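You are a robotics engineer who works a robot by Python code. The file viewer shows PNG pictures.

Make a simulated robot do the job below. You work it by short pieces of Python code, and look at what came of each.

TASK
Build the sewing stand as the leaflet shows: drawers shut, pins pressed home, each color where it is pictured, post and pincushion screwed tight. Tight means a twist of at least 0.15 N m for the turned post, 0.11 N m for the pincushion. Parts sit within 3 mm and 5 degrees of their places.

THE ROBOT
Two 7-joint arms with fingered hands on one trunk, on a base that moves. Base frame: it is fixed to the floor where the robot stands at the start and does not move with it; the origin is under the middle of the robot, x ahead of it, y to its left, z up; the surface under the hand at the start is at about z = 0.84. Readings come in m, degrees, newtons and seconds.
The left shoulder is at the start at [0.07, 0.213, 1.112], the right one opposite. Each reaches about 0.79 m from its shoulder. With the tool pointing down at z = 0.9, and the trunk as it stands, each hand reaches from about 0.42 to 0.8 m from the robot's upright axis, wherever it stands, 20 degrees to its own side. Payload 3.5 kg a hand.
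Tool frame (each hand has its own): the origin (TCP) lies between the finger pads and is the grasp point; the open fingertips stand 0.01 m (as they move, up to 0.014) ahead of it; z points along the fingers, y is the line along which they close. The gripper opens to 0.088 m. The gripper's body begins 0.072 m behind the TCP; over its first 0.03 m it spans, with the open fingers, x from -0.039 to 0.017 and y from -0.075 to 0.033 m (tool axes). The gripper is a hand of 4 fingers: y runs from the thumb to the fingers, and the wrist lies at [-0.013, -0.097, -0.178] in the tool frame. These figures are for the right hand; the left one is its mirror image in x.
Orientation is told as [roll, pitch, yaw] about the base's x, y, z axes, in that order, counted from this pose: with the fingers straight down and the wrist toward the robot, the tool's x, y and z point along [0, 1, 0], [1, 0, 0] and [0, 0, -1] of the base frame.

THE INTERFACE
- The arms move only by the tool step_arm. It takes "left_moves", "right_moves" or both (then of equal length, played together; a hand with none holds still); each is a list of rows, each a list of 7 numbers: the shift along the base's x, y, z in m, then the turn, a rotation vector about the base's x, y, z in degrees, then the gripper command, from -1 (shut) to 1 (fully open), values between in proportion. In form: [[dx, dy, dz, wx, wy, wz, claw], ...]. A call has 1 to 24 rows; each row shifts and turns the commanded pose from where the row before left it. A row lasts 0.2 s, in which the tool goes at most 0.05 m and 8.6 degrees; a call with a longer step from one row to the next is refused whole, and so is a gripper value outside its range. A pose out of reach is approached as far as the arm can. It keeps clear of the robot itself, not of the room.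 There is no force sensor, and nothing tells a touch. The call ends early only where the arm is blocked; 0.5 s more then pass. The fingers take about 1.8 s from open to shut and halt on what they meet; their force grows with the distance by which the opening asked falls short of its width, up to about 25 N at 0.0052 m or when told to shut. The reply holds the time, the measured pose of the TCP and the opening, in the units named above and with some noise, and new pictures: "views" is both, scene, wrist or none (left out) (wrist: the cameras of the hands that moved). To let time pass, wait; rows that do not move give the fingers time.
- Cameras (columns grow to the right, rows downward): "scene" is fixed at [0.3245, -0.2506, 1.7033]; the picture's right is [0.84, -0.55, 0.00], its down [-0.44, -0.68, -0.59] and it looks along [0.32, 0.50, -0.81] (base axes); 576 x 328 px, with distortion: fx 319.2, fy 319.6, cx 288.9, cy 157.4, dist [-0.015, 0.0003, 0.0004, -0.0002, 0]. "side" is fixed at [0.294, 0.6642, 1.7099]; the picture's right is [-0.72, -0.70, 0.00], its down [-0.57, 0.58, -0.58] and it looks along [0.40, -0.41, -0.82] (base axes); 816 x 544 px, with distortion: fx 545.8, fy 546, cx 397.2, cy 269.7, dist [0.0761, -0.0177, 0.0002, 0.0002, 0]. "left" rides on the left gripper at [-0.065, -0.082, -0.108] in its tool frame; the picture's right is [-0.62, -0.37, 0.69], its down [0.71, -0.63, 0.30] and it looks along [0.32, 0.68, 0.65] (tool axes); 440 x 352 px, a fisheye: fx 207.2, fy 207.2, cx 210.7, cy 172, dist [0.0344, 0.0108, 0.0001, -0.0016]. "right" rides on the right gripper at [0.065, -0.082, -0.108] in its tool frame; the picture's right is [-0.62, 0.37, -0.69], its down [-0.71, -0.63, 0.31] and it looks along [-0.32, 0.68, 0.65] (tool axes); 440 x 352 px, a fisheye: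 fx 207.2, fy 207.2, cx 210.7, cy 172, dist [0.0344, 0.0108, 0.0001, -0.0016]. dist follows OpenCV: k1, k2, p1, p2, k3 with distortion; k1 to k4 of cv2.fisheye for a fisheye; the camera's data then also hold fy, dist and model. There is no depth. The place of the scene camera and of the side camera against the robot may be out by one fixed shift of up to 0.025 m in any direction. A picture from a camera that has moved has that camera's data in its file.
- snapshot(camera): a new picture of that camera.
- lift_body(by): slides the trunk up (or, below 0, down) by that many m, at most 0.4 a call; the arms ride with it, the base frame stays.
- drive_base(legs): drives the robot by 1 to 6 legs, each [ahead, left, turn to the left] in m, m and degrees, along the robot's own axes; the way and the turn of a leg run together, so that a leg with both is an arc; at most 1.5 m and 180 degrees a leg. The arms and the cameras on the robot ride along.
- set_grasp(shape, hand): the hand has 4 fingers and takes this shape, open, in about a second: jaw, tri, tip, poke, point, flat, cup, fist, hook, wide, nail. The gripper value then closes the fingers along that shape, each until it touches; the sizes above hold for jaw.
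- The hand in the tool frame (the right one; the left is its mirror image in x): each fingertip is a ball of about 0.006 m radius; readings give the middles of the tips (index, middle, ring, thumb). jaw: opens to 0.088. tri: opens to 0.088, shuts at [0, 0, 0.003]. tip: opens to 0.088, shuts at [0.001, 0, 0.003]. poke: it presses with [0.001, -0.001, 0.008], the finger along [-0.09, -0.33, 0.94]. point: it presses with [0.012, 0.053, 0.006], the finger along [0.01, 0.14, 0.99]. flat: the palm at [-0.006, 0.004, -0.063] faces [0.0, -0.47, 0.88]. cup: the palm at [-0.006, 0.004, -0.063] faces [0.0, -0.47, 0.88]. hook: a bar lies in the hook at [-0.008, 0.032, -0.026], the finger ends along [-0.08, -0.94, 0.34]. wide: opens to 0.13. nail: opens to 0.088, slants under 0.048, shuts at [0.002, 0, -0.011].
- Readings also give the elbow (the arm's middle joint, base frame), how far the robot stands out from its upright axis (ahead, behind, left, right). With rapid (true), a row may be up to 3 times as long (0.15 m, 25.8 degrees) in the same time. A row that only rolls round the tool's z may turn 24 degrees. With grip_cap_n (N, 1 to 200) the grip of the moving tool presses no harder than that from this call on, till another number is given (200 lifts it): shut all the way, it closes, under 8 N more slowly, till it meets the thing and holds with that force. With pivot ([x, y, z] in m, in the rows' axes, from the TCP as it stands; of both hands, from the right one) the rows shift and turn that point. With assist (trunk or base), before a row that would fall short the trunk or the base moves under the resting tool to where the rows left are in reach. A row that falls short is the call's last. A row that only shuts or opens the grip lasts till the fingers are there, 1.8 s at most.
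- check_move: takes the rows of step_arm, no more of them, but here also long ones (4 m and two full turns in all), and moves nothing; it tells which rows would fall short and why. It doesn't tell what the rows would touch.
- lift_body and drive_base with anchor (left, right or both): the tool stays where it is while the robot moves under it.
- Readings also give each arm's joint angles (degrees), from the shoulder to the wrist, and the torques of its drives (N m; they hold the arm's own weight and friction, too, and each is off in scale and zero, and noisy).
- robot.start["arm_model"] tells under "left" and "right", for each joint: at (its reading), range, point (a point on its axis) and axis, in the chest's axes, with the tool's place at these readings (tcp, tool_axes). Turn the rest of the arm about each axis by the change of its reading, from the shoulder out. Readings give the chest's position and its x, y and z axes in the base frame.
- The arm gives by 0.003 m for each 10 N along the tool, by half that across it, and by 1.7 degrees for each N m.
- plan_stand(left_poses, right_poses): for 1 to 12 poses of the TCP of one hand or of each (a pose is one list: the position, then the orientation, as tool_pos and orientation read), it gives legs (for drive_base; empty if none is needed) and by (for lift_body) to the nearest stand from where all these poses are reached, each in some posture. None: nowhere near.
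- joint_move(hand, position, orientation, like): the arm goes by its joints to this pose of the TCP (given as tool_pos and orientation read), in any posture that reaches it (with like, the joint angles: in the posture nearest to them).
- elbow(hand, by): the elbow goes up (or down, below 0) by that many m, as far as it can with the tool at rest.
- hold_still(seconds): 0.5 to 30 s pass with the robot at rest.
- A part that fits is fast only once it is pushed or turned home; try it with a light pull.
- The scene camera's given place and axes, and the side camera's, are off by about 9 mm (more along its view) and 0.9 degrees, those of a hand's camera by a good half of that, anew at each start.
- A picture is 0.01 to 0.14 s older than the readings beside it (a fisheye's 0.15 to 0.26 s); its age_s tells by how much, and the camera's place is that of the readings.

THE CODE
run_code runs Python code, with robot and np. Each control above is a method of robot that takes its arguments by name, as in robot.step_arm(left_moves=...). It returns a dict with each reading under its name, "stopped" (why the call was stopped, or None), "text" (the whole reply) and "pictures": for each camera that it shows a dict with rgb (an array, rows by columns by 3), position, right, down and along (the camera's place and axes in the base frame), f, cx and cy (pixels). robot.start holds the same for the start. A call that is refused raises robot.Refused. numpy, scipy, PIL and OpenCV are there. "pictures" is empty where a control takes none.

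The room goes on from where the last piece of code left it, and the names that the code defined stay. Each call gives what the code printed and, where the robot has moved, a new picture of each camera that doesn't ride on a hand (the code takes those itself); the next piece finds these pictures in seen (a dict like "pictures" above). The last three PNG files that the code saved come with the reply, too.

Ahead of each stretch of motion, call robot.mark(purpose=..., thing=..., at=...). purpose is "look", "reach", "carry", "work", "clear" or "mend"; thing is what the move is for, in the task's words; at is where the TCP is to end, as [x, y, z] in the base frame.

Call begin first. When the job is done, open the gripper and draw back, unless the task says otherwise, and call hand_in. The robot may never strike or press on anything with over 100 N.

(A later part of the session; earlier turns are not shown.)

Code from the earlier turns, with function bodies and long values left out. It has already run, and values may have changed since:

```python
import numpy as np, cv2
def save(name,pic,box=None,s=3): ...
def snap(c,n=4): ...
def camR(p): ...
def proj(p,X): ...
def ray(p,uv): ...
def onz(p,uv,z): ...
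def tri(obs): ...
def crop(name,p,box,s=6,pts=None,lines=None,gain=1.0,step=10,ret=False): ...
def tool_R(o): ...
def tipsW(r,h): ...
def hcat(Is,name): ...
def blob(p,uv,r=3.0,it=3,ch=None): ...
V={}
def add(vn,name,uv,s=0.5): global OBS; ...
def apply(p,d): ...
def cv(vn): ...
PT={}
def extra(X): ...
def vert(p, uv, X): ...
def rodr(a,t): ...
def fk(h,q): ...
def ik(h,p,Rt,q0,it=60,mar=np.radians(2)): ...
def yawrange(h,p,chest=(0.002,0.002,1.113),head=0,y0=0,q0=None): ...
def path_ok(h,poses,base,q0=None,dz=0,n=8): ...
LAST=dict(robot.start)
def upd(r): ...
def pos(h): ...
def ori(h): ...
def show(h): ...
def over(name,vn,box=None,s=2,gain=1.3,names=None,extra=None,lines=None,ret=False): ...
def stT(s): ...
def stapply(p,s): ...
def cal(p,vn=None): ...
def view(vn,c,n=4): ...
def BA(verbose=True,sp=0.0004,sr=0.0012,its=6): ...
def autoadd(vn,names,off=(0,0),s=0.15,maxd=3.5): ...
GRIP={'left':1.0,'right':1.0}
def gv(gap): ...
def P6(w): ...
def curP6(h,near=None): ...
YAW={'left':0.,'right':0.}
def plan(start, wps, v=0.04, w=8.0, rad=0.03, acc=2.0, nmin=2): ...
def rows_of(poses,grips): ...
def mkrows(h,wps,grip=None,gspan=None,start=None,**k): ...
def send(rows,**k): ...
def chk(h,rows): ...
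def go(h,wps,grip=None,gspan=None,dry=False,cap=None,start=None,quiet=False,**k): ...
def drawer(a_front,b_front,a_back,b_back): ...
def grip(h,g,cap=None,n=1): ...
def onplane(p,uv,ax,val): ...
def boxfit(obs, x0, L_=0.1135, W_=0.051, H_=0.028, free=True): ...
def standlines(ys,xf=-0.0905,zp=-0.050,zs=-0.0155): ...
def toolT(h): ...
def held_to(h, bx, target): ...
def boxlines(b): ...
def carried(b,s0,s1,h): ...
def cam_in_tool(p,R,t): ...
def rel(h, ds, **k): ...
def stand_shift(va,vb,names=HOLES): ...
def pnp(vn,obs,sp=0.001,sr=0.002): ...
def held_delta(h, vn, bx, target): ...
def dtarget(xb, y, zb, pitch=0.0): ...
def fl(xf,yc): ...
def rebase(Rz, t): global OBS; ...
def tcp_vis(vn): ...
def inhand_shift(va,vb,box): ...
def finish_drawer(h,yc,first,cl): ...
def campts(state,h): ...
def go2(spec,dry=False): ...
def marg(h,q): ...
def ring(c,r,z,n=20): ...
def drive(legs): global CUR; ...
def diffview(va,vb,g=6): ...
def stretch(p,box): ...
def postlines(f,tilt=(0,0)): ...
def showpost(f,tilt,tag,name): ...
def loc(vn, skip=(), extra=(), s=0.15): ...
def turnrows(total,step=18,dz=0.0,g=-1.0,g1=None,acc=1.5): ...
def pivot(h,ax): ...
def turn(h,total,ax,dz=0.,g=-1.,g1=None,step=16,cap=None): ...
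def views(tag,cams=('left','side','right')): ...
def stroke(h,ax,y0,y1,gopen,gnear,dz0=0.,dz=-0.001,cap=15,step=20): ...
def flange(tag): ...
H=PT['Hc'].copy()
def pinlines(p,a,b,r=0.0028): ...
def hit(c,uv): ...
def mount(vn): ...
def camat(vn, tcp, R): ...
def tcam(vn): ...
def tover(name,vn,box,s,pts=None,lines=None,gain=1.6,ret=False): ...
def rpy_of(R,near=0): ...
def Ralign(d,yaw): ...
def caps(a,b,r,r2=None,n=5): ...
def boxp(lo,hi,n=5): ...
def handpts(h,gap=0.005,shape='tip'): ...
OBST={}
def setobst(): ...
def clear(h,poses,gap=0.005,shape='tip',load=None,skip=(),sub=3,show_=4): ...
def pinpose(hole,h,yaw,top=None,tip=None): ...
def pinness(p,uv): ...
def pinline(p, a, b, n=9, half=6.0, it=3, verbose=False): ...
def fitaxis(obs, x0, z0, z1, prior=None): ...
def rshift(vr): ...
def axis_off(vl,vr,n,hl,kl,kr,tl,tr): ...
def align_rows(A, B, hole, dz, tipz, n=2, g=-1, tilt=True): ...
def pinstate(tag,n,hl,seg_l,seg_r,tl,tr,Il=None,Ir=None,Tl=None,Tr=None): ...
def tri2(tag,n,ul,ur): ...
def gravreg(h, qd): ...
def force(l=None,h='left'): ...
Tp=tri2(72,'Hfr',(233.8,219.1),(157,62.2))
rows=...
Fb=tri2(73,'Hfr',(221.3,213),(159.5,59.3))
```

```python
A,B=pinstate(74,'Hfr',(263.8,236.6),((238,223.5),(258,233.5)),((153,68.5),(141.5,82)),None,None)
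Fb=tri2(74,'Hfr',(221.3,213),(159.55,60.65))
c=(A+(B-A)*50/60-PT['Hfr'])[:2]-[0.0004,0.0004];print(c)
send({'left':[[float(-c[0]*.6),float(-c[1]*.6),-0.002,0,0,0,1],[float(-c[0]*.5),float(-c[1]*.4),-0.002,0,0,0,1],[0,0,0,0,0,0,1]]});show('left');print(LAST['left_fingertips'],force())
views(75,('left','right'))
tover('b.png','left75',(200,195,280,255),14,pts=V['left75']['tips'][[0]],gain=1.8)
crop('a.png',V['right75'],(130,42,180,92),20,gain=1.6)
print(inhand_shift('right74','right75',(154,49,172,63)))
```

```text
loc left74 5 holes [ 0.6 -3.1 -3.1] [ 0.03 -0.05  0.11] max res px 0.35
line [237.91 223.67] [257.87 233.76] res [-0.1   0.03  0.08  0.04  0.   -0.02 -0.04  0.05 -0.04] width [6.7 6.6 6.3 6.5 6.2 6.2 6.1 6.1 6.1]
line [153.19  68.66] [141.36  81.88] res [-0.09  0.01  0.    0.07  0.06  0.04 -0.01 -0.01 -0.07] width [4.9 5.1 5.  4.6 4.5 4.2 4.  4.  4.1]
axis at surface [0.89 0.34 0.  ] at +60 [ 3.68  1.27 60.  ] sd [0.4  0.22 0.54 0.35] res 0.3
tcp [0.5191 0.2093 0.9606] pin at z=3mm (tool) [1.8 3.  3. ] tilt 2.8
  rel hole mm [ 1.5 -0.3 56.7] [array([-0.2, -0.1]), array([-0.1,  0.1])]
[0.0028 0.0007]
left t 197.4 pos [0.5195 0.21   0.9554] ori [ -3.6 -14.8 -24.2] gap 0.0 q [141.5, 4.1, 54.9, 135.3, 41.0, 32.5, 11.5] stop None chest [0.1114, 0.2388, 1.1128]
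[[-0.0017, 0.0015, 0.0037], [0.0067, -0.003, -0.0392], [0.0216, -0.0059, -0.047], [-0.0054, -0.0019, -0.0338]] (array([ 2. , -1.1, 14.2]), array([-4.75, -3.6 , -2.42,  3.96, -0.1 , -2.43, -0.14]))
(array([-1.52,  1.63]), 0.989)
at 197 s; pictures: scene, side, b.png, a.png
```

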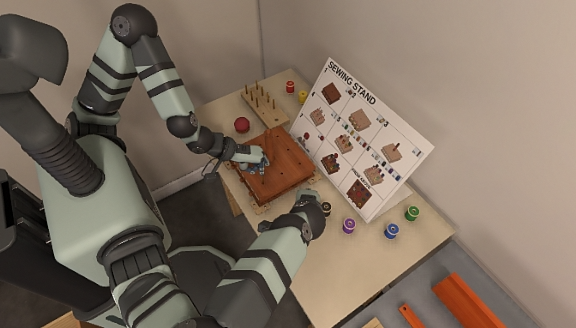

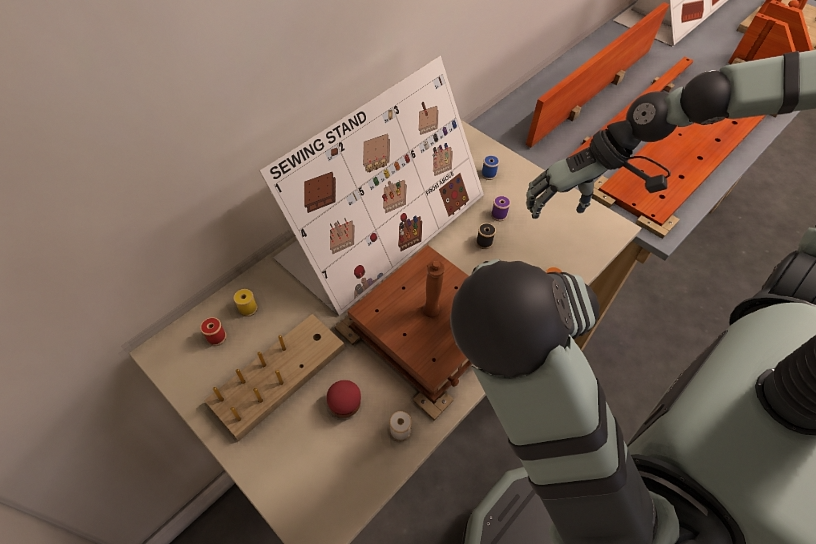

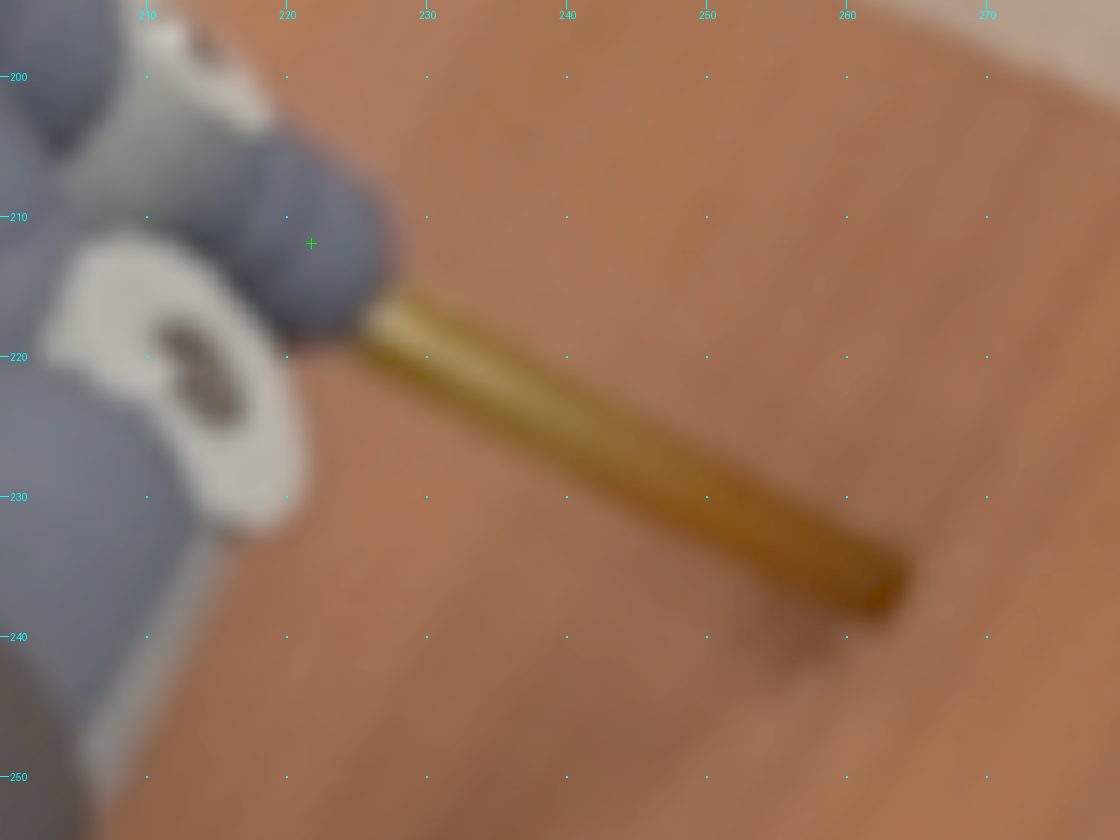

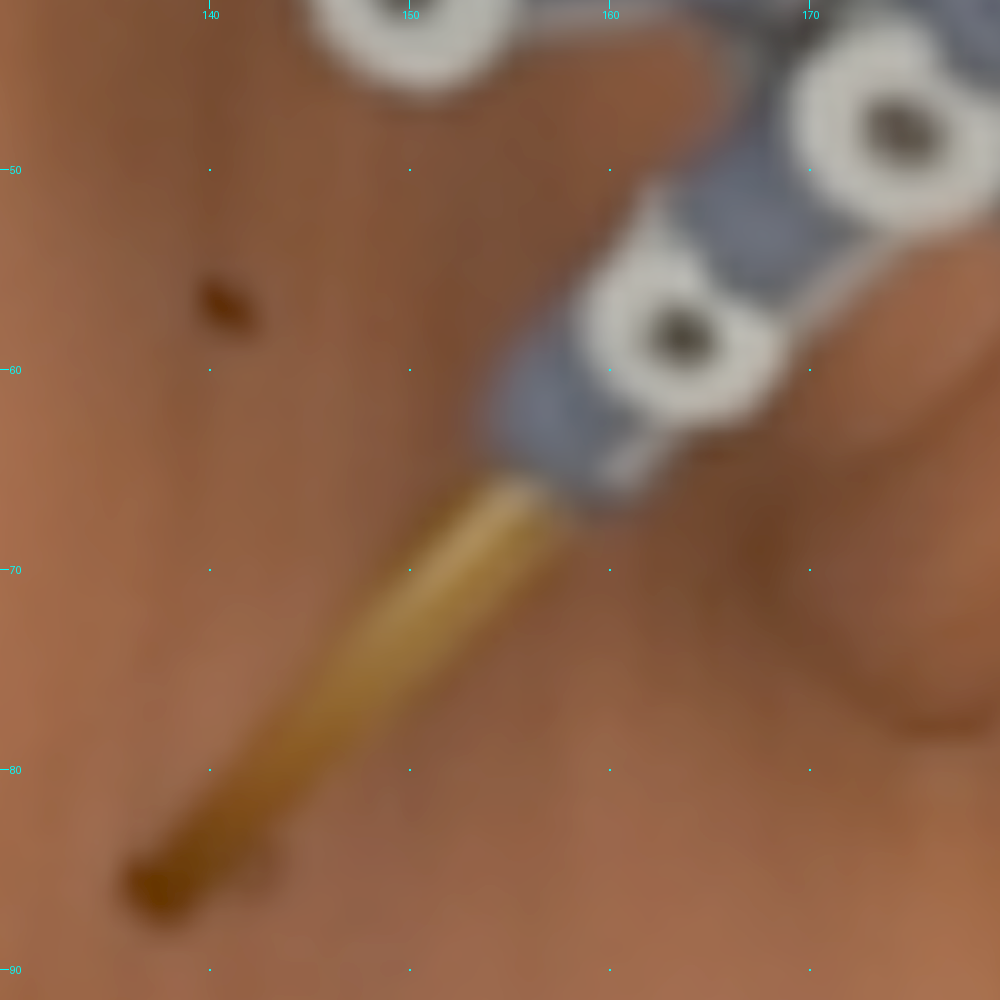

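```python
A,B=pinstate(75,'Hfr',(261.6,236.2),((237,223),(256,233)),((152,70),(141.5,82)),None,None)
Fb=tri2(75,'Hfr',(221.2,212.8),(158.03,62.28))
send({'left':[[-0.0008,0.0004,-0.0025,0,0,0,1],[-0.0007,0.0004,-0.0025,0,0,0,1],[0,0,0,0,0,0,1]]});show('left');print(LAST['left_fingertips'],force())
views(76,('left','right'))
tover('b.png','left76',(200,195,280,255),14,pts=V['left76']['tips'][[0]],gain=1.8)
crop('a.png',V['right76'],(130,42,180,92),20,gain=1.6)
s=inhand_shift('right75','right76',(153,51,171,65));print(s)
loc('left76',skip=('Hc','Hfr'));print(tcp_vis('left76'));Fb=tri2(76,'Hfr',(221.2,212.8),np.array([158.03,62.28])+s[0])
```

```text
loc left75 5 holes [ 1.4 -2.3 -1.5] [ 0.05 -0.02  0.1 ] max res px 0.33
line [236.86 223.27] [255.79 233.4 ] res [ 0.06 -0.07 -0.06  0.02  0.08  0.01 -0.04 -0.05  0.04] width [6.6 6.5 6.6 6.4 6.5 6.4 6.1 6.  6.4]
line [152.45  70.4 ] [141.53  82.03] res [-0.05  0.04  0.   -0.03  0.05 -0.04  0.11  0.02 -0.1 ] width [4.3 4.9 5.  5.1 4.5 4.3 4.2 4.1 4.1]
axis at surface [0.97 0.48 0.  ] at +60 [ 4.72  0.75 60.  ] sd [0.42 0.22 0.62 0.38] res 0.4
tcp [0.5186 0.209  0.9579] pin at z=3mm (tool) [2.1 4.3 3. ] tilt 3.6
  rel hole mm [ 1.2 -0.8 53.8] [array([-0.1, -0. ]), array([-0.,  0.])]
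left t 198.5 pos [0.5181 0.2108 0.9558] ori [ -3.6 -15.3 -24.1] gap 0.0 q [141.3, 3.8, 54.8, 135.7, 41.1, 33.7, 12.1] stop None chest [0.1103, 0.2395, 1.1119]
[[-0.0011, 0.0038, 0.0046], [0.0067, -0.003, -0.0392], [0.0216, -0.0059, -0.047], [-0.0054, -0.0019, -0.0338]] (array([ 1.8, -1.6, 25.5]), array([-8.44, -5.04, -4.61,  6.33, -0.17, -4.16, -0.31]))
(array([-2.06, -0.62]), 0.986)
loc left76 4 holes [ 3.1 -1.4 -2.1] [-0.03 -0.04 -0.03] max res px 0.13
[0.5164 0.2092 0.9568]
  rel hole mm [-1.9 -1.  53.4] [array([0.1, 0. ]), array([ 0.1, -0. ])]
at 198 s; pictures: scene, side, b.png, a.png
```

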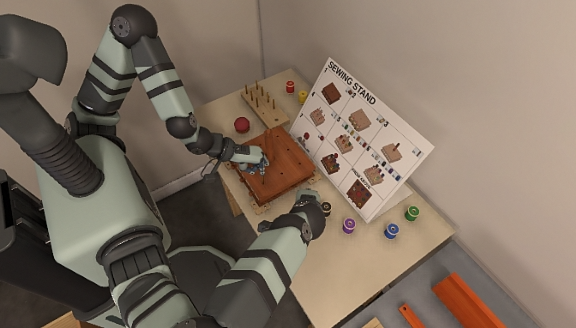

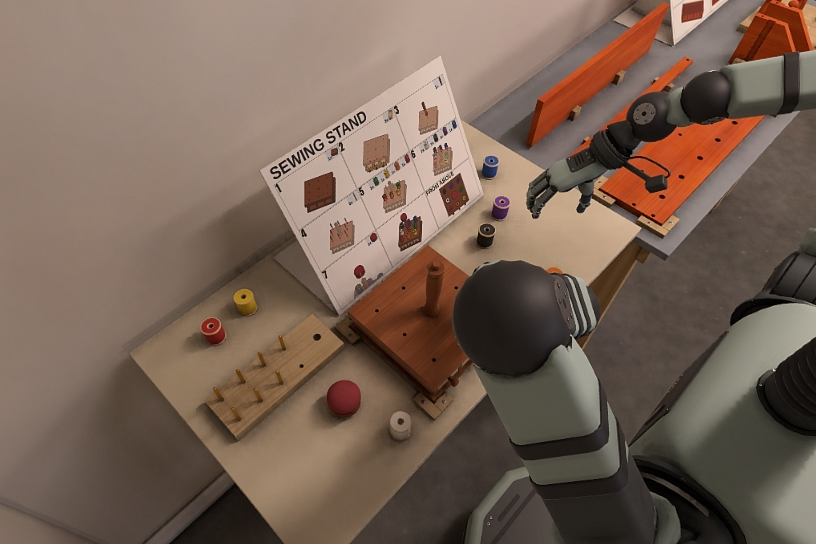

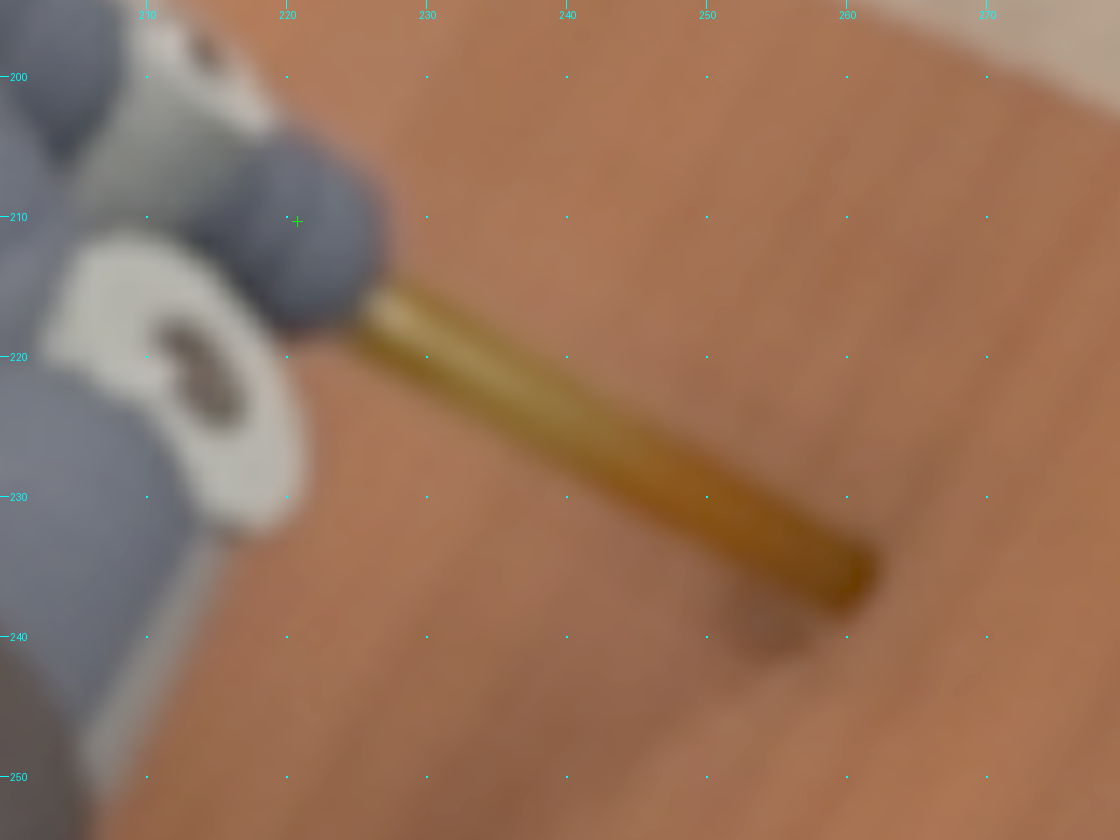

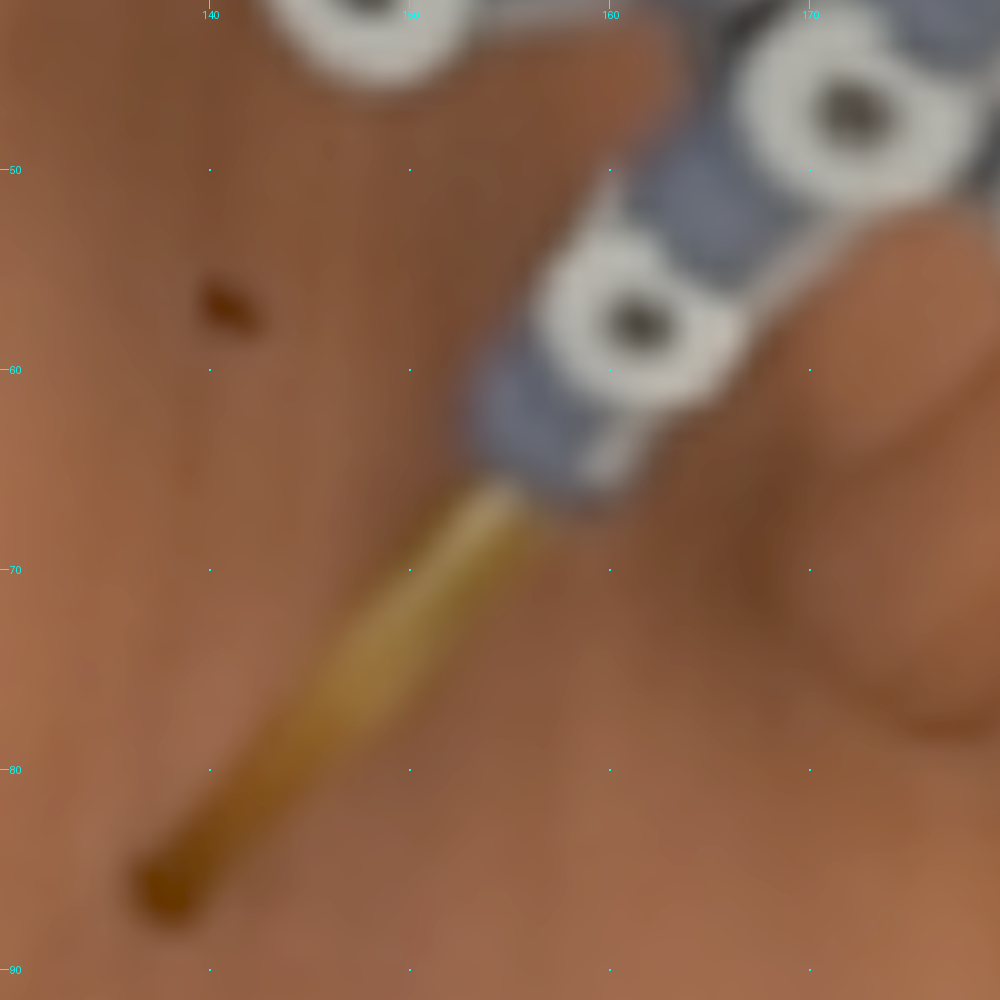

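```python
robot.mark(purpose='work',thing='pin (light pull)',at=[0.521,0.21,0.939])
send({'left':[[0.0005,0,0.008,0,0,0,1],[0.001,0,0.012,0,0,0,1],[0.0005,0,0.008,0,0,0,1]]});show('left')
r=upd(robot.set_grasp(shape='tip',hand='left'));GRIP['left']=1.0;show('left');print(LAST['left_fingertips'])
views(77,('left','right'))
tover('b.png','left77',(200,195,300,265),12,gain=1.8)
crop('a.png',V['right77'],(125,42,180,92),18,gain=1.6)
```

```text
left t 199.6 pos [0.5194 0.2115 0.9709] ori [ -3.3 -13.9 -24.4] gap 0.0 q [144.3, 6.0, 56.2, 135.4, 40.8, 28.2, 10.7] stop None chest [0.113, 0.24, 1.1116]
left t 200.5 pos [0.519  0.2117 0.9706] ori [ -3.3 -13.9 -24.4] gap 0.0795 q [144.3, 6.0, 56.1, 135.5, 40.8, 28.3, 10.7] stop None chest [0.1128, 0.2401, 1.1117]
[[-0.001, 0.0448, 0.0029], [0.0067, -0.003, -0.0392], [0.0216, -0.0059, -0.047], [-0.0008, -0.0462, 0.0015]]
at 203 s; pictures: scene, side, b.png, a.png
```

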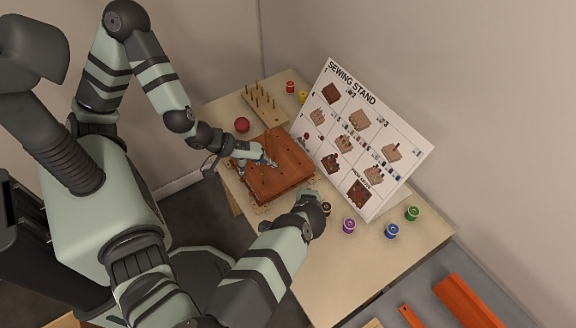

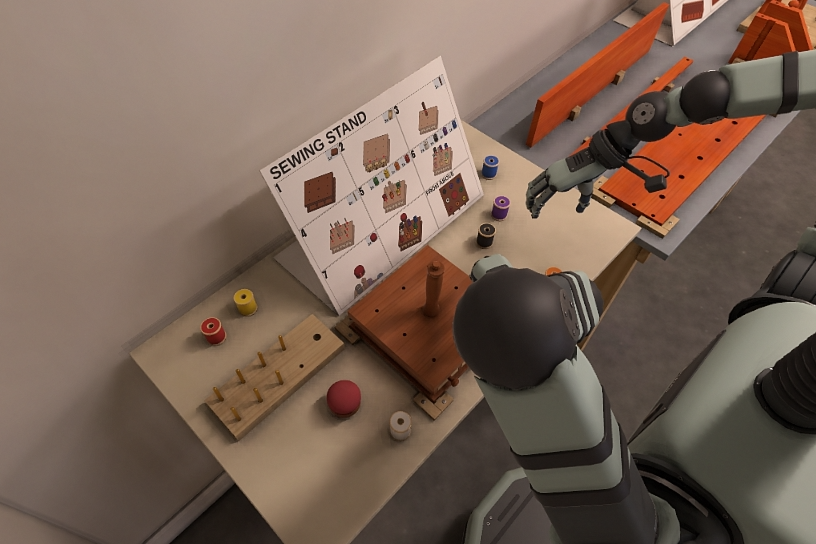

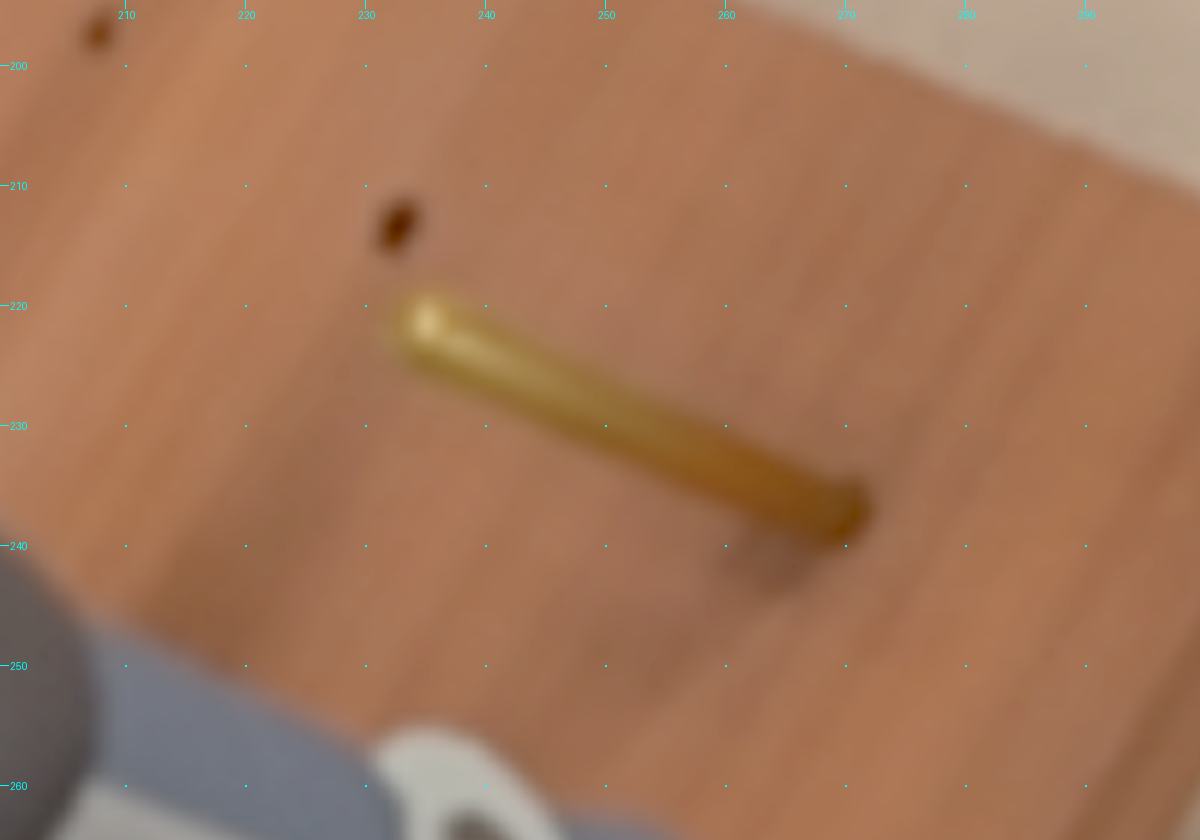

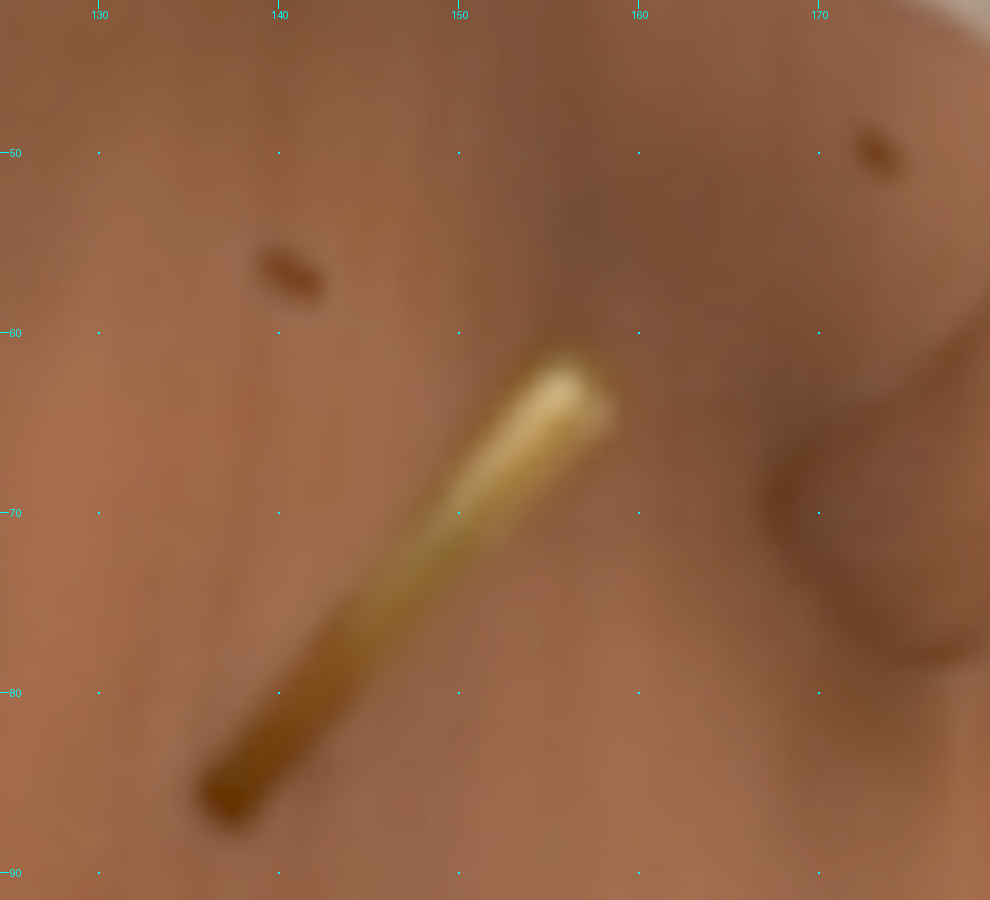

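```python
A,B=pinstate(77,'Hfr',(269,237.2),((246,226.5),(264,235)),((152.5,68),(141,81.5)),(235.2,221.7),(156.2,63.5))
hcat([crop('a.png',V[v],(130,54,166,92),16,gain=1.6,ret=True) for v in('right72','right77')],'a.png')
```

```text
loc left77 7 holes [ 2.1 -0.3 -1.7] [-0.02  0.02  0.1 ] max res px 0.44
line [245.64 227.27] [263.86 235.29] res [-0.06 -0.01  0.    0.02  0.05  0.1   0.01 -0.06 -0.05] width [6.3 6.3 6.2 6.1 6.  5.9 5.8 5.7 5.8]
line [152.3   67.83] [140.89  81.41] res [-0.05  0.08  0.06 -0.08 -0.08  0.02  0.03 -0.02  0.02] width [4.4 4.5 4.5 4.1 4.2 4.3 4.1 4.  3.8]
axis at surface [0.78 0.86 0.  ] at +60 [ 2.59  3.   60.  ] sd [0.36 0.2  0.43 0.27] res 1.3
top ball [ 2.1  2.3 48.4]
tcp [0.5173 0.2109 0.9716] pin at z=3mm (tool) [2.7 3.8 3. ] tilt 2.7
at 203 s; pictures: a.png
```

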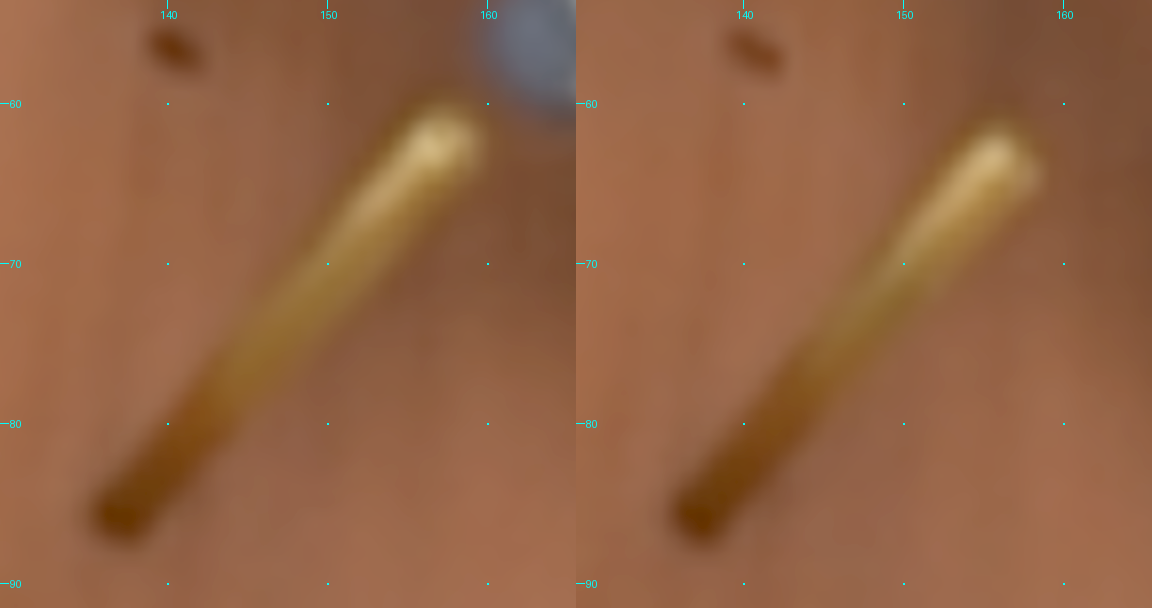

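```python
PINCH=np.array([0.0005,-0.0008,0.003])
o=np.array([0,-5,-24.4]);Pn=A+(B-A)*37/60
tgt=Pn-tool_R(o)@PINCH;d=tgt-tcp_vis('left77');s=curP6('left');print(d)
e=np.r_[s[:3]+d,o]
rows,poses=mkrows('left',[e+[0,0,0.018,0,0,0],e],grip=gv(0.016),gspan=(0,0.3),v=0.006,w=2)
print(len(rows));clear('left',poses,gap=0.05)
send({'left':rows+[[0,0,0,0,0,0,gv(0.016)]]});show('left');YAW['left']=e[5]
views(78,('left','right'))
tover('b.png','left78',(190,185,275,245),14,pts=V['left78']['tips'][[0,3]],gain=1.8)
crop('a.png',V['right78'],(125,42,180,92),18,gain=1.6)
```

```text
[ 0.0044 -0.0013 -0.0308]
10
clear [('stand', 27, 10.0, [0.0, -0.031, 0.002]), ('post', 31, 6.7, [0.039, 0.033, -0.072]), ('stud', 38, 5.0, [0.039, 0.033, -0.072]), ('Sorange', 152, 10.0, [0.0, 0.031, 0.003])]
left t 207.4 pos [0.5226 0.2118 0.9411] ori [ -0.3  -5.1 -24.4] gap 0.0178 q [140.9, 2.5, 54.9, 128.7, 40.4, 18.7, 6.9] stop None chest [0.1129, 0.2401, 1.1117]
at 207 s; pictures: scene, side, b.png, a.png
```

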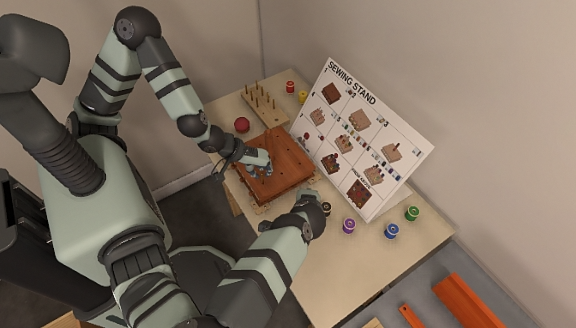

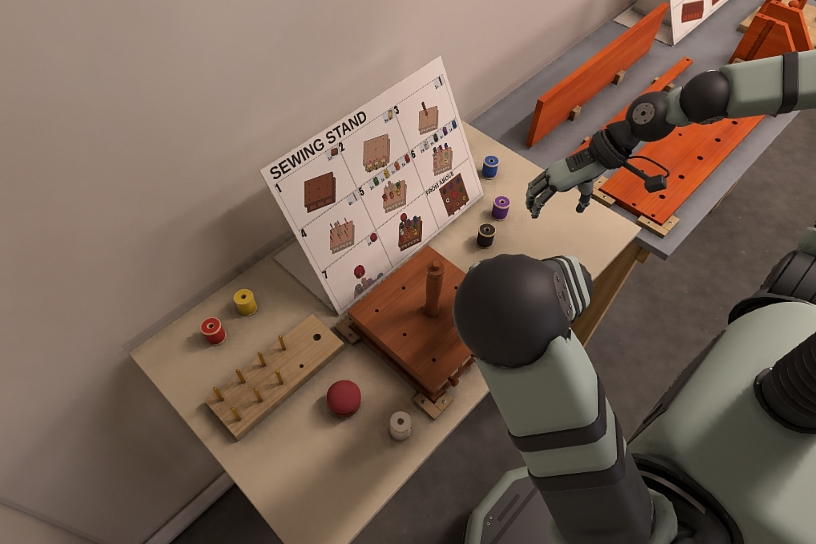

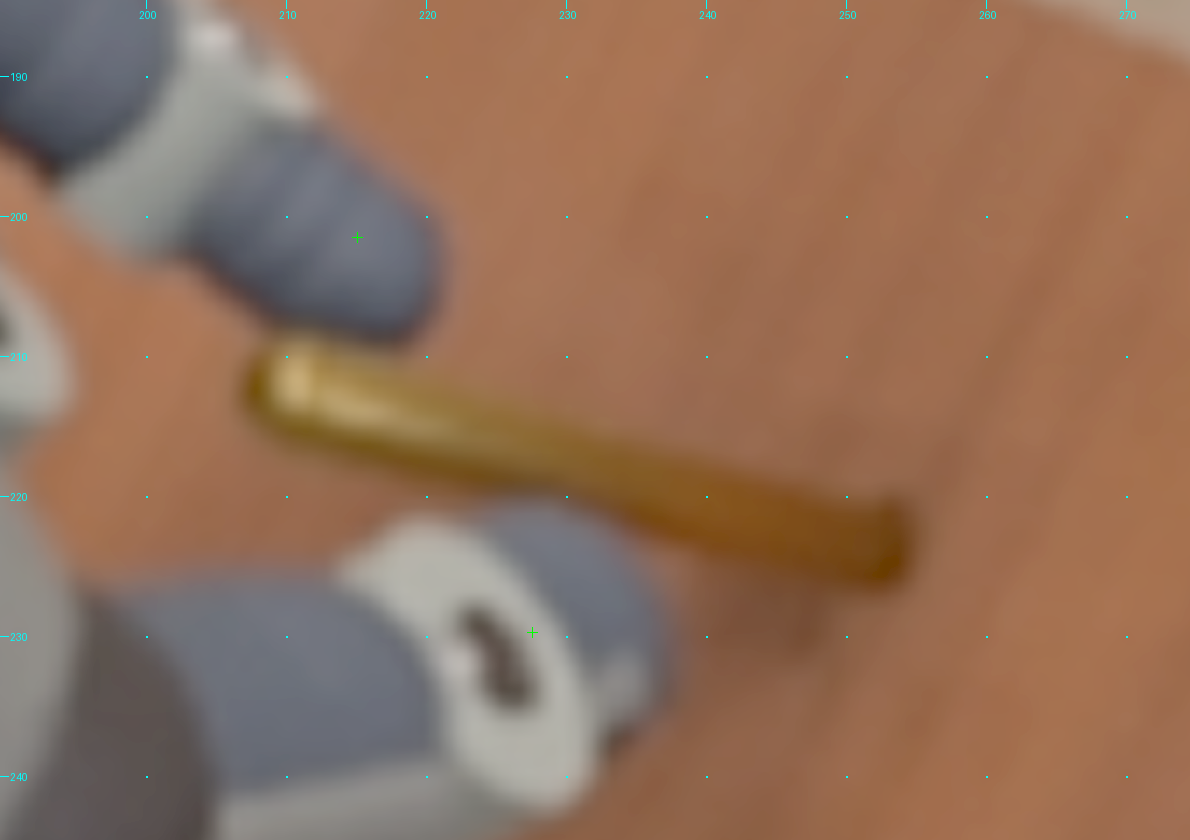

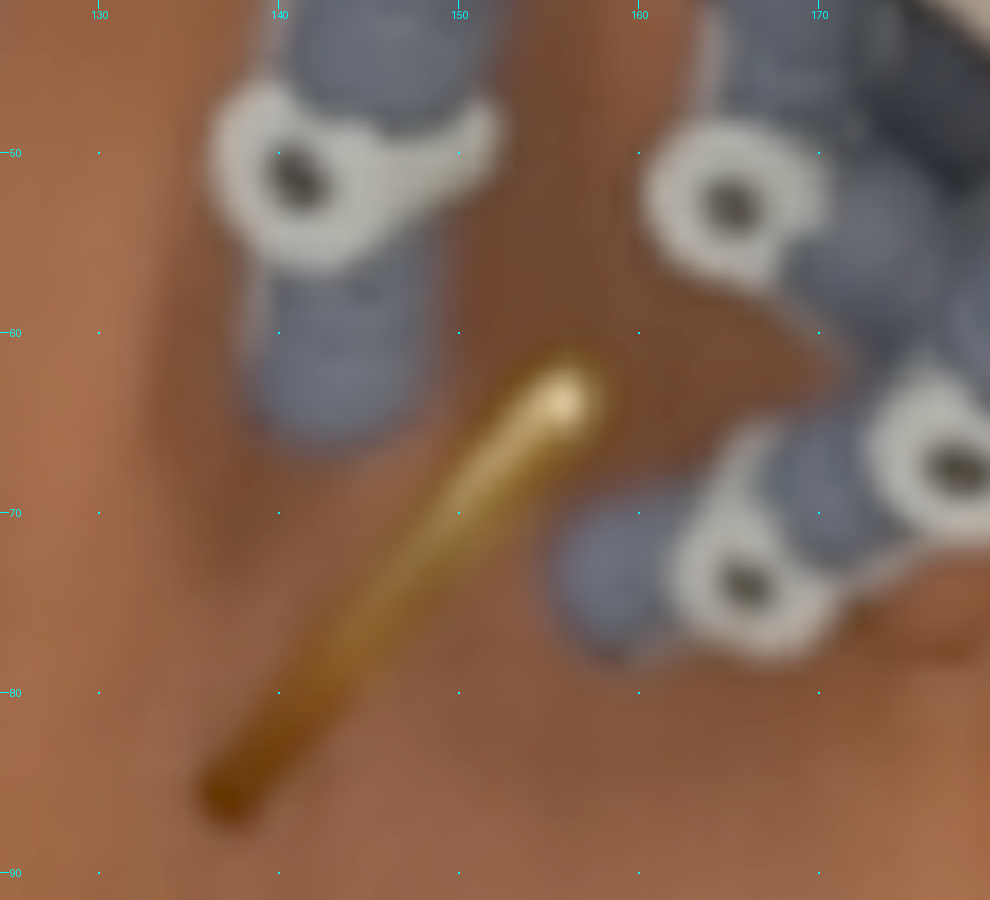

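```python
A,B=pinstate(78,'Hfr',(251.8,223.2),((222,215.3),(246,221.8)),((152.5,68),(141,81.5)),(210.7,212.3),(155.9,63.7),(214.7,202.6),(159.3,73.6),(229.1,229.3),(143.5,62))
grip('left',-1,cap=3);print(force())
views(79,('left','right'))
send({'left':[[0,0,0.0025,0,0,0,-1],[0,0,0,0,0,0,-1]]});show('left');print(LAST['left_fingertips'],force())
views(80,('left','right'))
hcat([tover('b.png',v,(200,195,262,240),10,gain=1.8,ret=True) for v in('left79','left80')],'b.png')
hcat([crop('a.png',V[v],(130,50,172,92),14,gain=1.6,ret=True) for v in('right79','right80')],'a.png')
```

```text
loc left78 5 holes [ 2.1 -1.1 -1.5] [-0.06 -0.11  0.01] max res px 0.33
line [221.84 215.87] [245.86 222.31] res [ 0.35  0.14 -0.36 -0.44 -0.15  0.28  0.12  0.04  0.01] width [7.8 7.3 6.3 6.  6.3 6.8 6.6 6.3 6.3]
line [152.43  67.94] [140.7   81.24] res [-0.18 -0.06  0.13  0.19  0.    0.03  0.08 -0.03 -0.14] width [5.7 5.8 5.1 4.6 4.3 4.5 4.5 4.2 4.1]
axis at surface [0.31 0.71 0.  ] at +60 [ 3.27  3.47 60.  ] sd [0.39 0.21 0.47 0.27] res 1.9
top ball [ 2.2  2.6 47.7]
tcp [0.5207 0.2099 0.942 ] pin at z=3mm (tool) [1.  0.4 3. ] tilt 3.9
I [-0.2 12.3  2.7] [array([-0.4, -0.1]), array([-0.2,  0.1])] dist to axis 0.0119
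T [ -0.2 -14.1   2.4] [array([-0.8, -0.1]), array([-0.4,  0.2])] dist to axis 0.0145
left t 208.9 pos [0.5222 0.2121 0.9406] ori [ -0.4  -5.2 -24.4] gap 0.0043 q [140.8, 2.5, 54.9, 128.8, 40.4, 18.8, 6.9] stop None chest [0.1127, 0.24, 1.1117]
   tips [[-0.0012, 0.0082, 0.0031], [0.0071, -0.0035, -0.0425], [0.0212, -0.0058, -0.0493], [-0.0001, -0.0069, 0.0021]]
(array([-0. , -0.4, -0.6]), array([ 0.56, -0.53, -0.03, -0.09,  0.14,  0.03,  0.01]))
left t 209.6 pos [0.5221 0.2108 0.9418] ori [ -0.2  -5.  -24.3] gap 0.0032 q [141.0, 2.5, 55.0, 128.6, 40.4, 18.4, 6.9] stop None chest [0.113, 0.2401, 1.1116]
[[-0.0005, 0.0067, 0.0034], [0.0072, -0.0028, -0.0442], [0.0212, -0.0047, -0.0518], [0.0002, -0.0082, 0.0019]] (array([-0.2,  0.1, -2.7]), array([ 0.97,  0.31,  0.5 , -0.79,  0.06,  0.29,  0.05]))
at 210 s; pictures: scene, side, b.png, a.png
```

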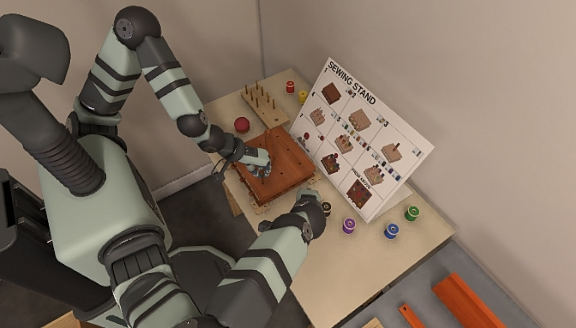

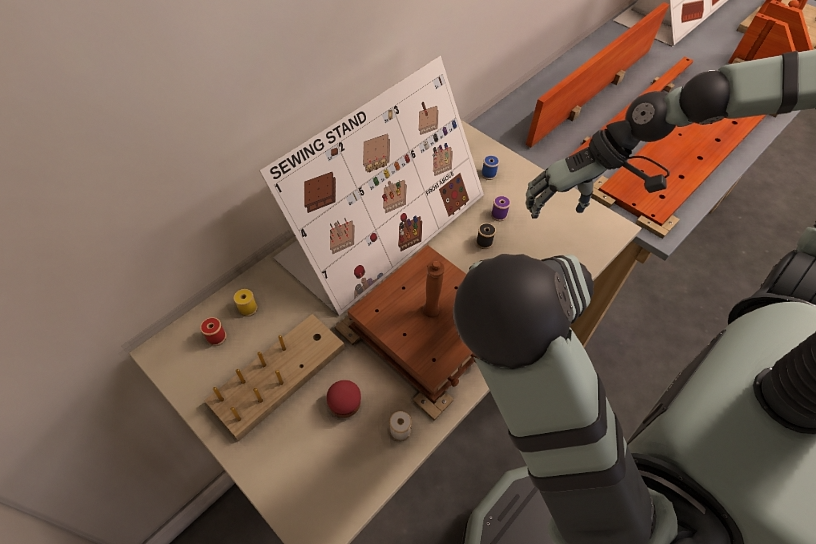

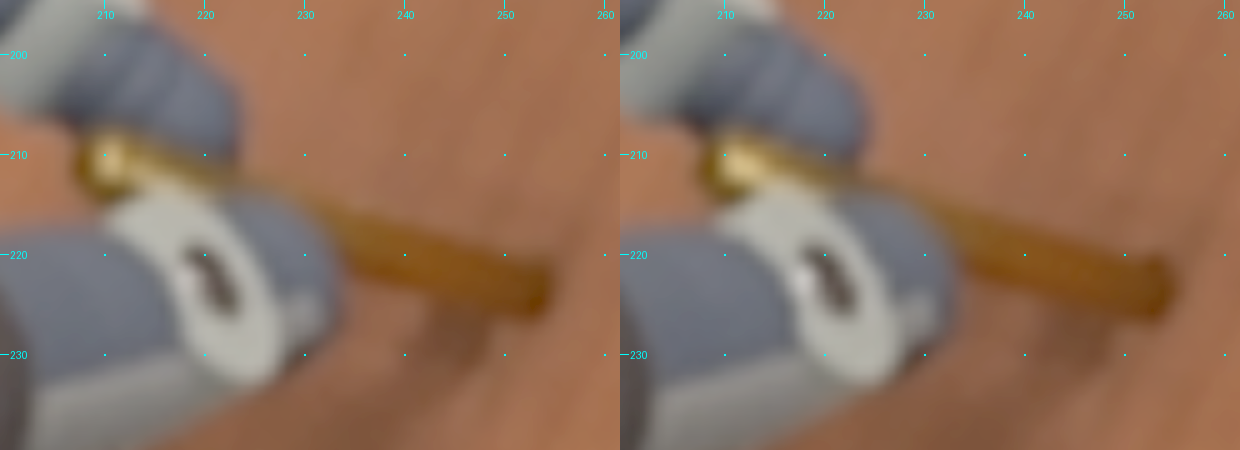

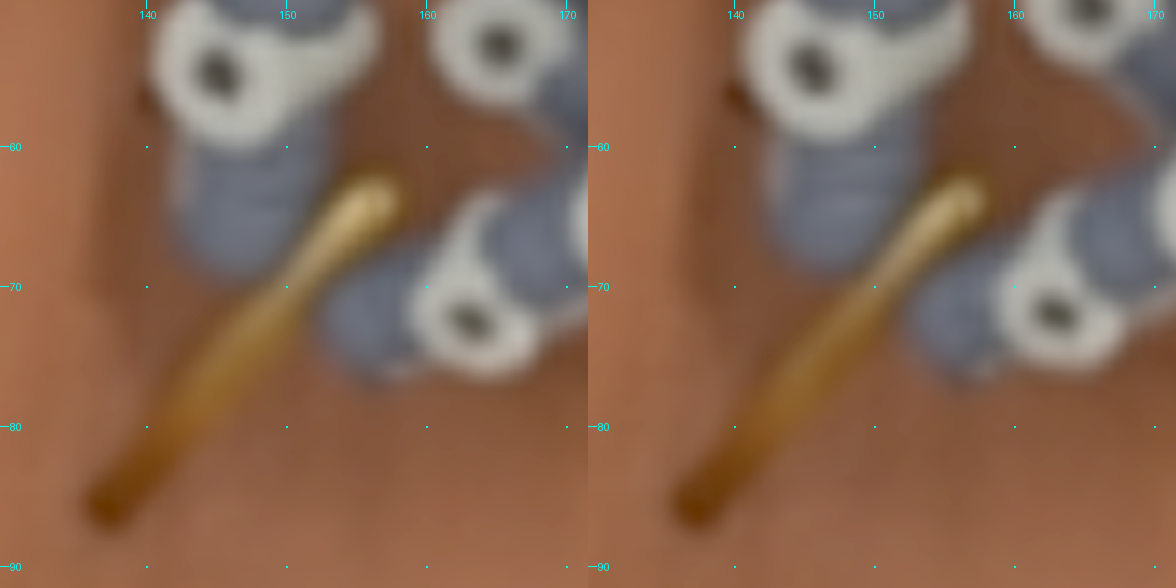

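```python
OBST['Pfr']=(PT['Hfr'][:2]+0.001,0.004,H[2]+0.051)
robot.mark(purpose='clear',thing='pin',at=[0.522,0.211,0.975])
g=gv(0.017);send({'left':[[0,0,0,0,0,0,g]]})
robot.mark(purpose='reach',thing='pin',at=[0.681,0.531,0.897])
OP=np.array([0,-4.5,0.])
def rackhover(i,z=0.919):
    Q=PT['Q%d'%i];return np.r_[np.r_[Q[:2]+[0.001,0.001],z-0.003]-tool_R(OP)@PINCH,OP]
s=curP6('left');e=rackhover(7);print(e)
W=[s+[-0.002,0,0.04,0,0,0],np.r_[0.512,0.34,1.0,0,-4.5,-10],e+[-0.02,-0.02,0.05,0,0,0],e]
rows,poses=mkrows('left',W,rad=0.04);clear('left',poses,gap=0.017)
send({'left':rows+[[0,0,0,0,0,0,g]]});YAW['left']=0;show('left');print(LAST['left_fingertips'])
views(81);view('scene81','scene')
over('a.png','left81',s=3,names=[n for n in PT if n[0] in 'qQH'])
hole=PT['Hfr'];uv=proj(cv('side81'),hole)[0]
over('b.png','side81',box=(uv[0]-14,uv[1]-24,uv[0]+16,uv[1]+6),s=24,names=['Hfr'],extra=[hole+[0,0,0.048]])
```

```text
[ 0.6829  0.5313  0.9191  0.     -4.5     0.    ]
clear [('Pfr', 0, 0.0, [0.0, -0.001, -0.01]), ('Q7', 4, 14.0, [0.0, -0.014, 0.002]), ('post', 9, 3.0, [0.033, 0.037, -0.01]), ('stud', 16, 3.0, [0.033, 0.037, -0.01])]
left t 215.0 pos [0.6826 0.5306 0.9211] ori [ 0.1 -4.4 -0.5] gap 0.0162 q [135.1, 44.2, 29.1, 104.9, 31.9, 10.1, -36.8] stop None chest [0.1132, 0.2408, 1.1121]
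[[-0.0005, 0.0137, 0.0037], [0.0074, -0.003, -0.0397], [0.0205, -0.0057, -0.0466], [0.0003, -0.0156, 0.0033]]
at 215 s; pictures: scene, side, a.png, b.png
```

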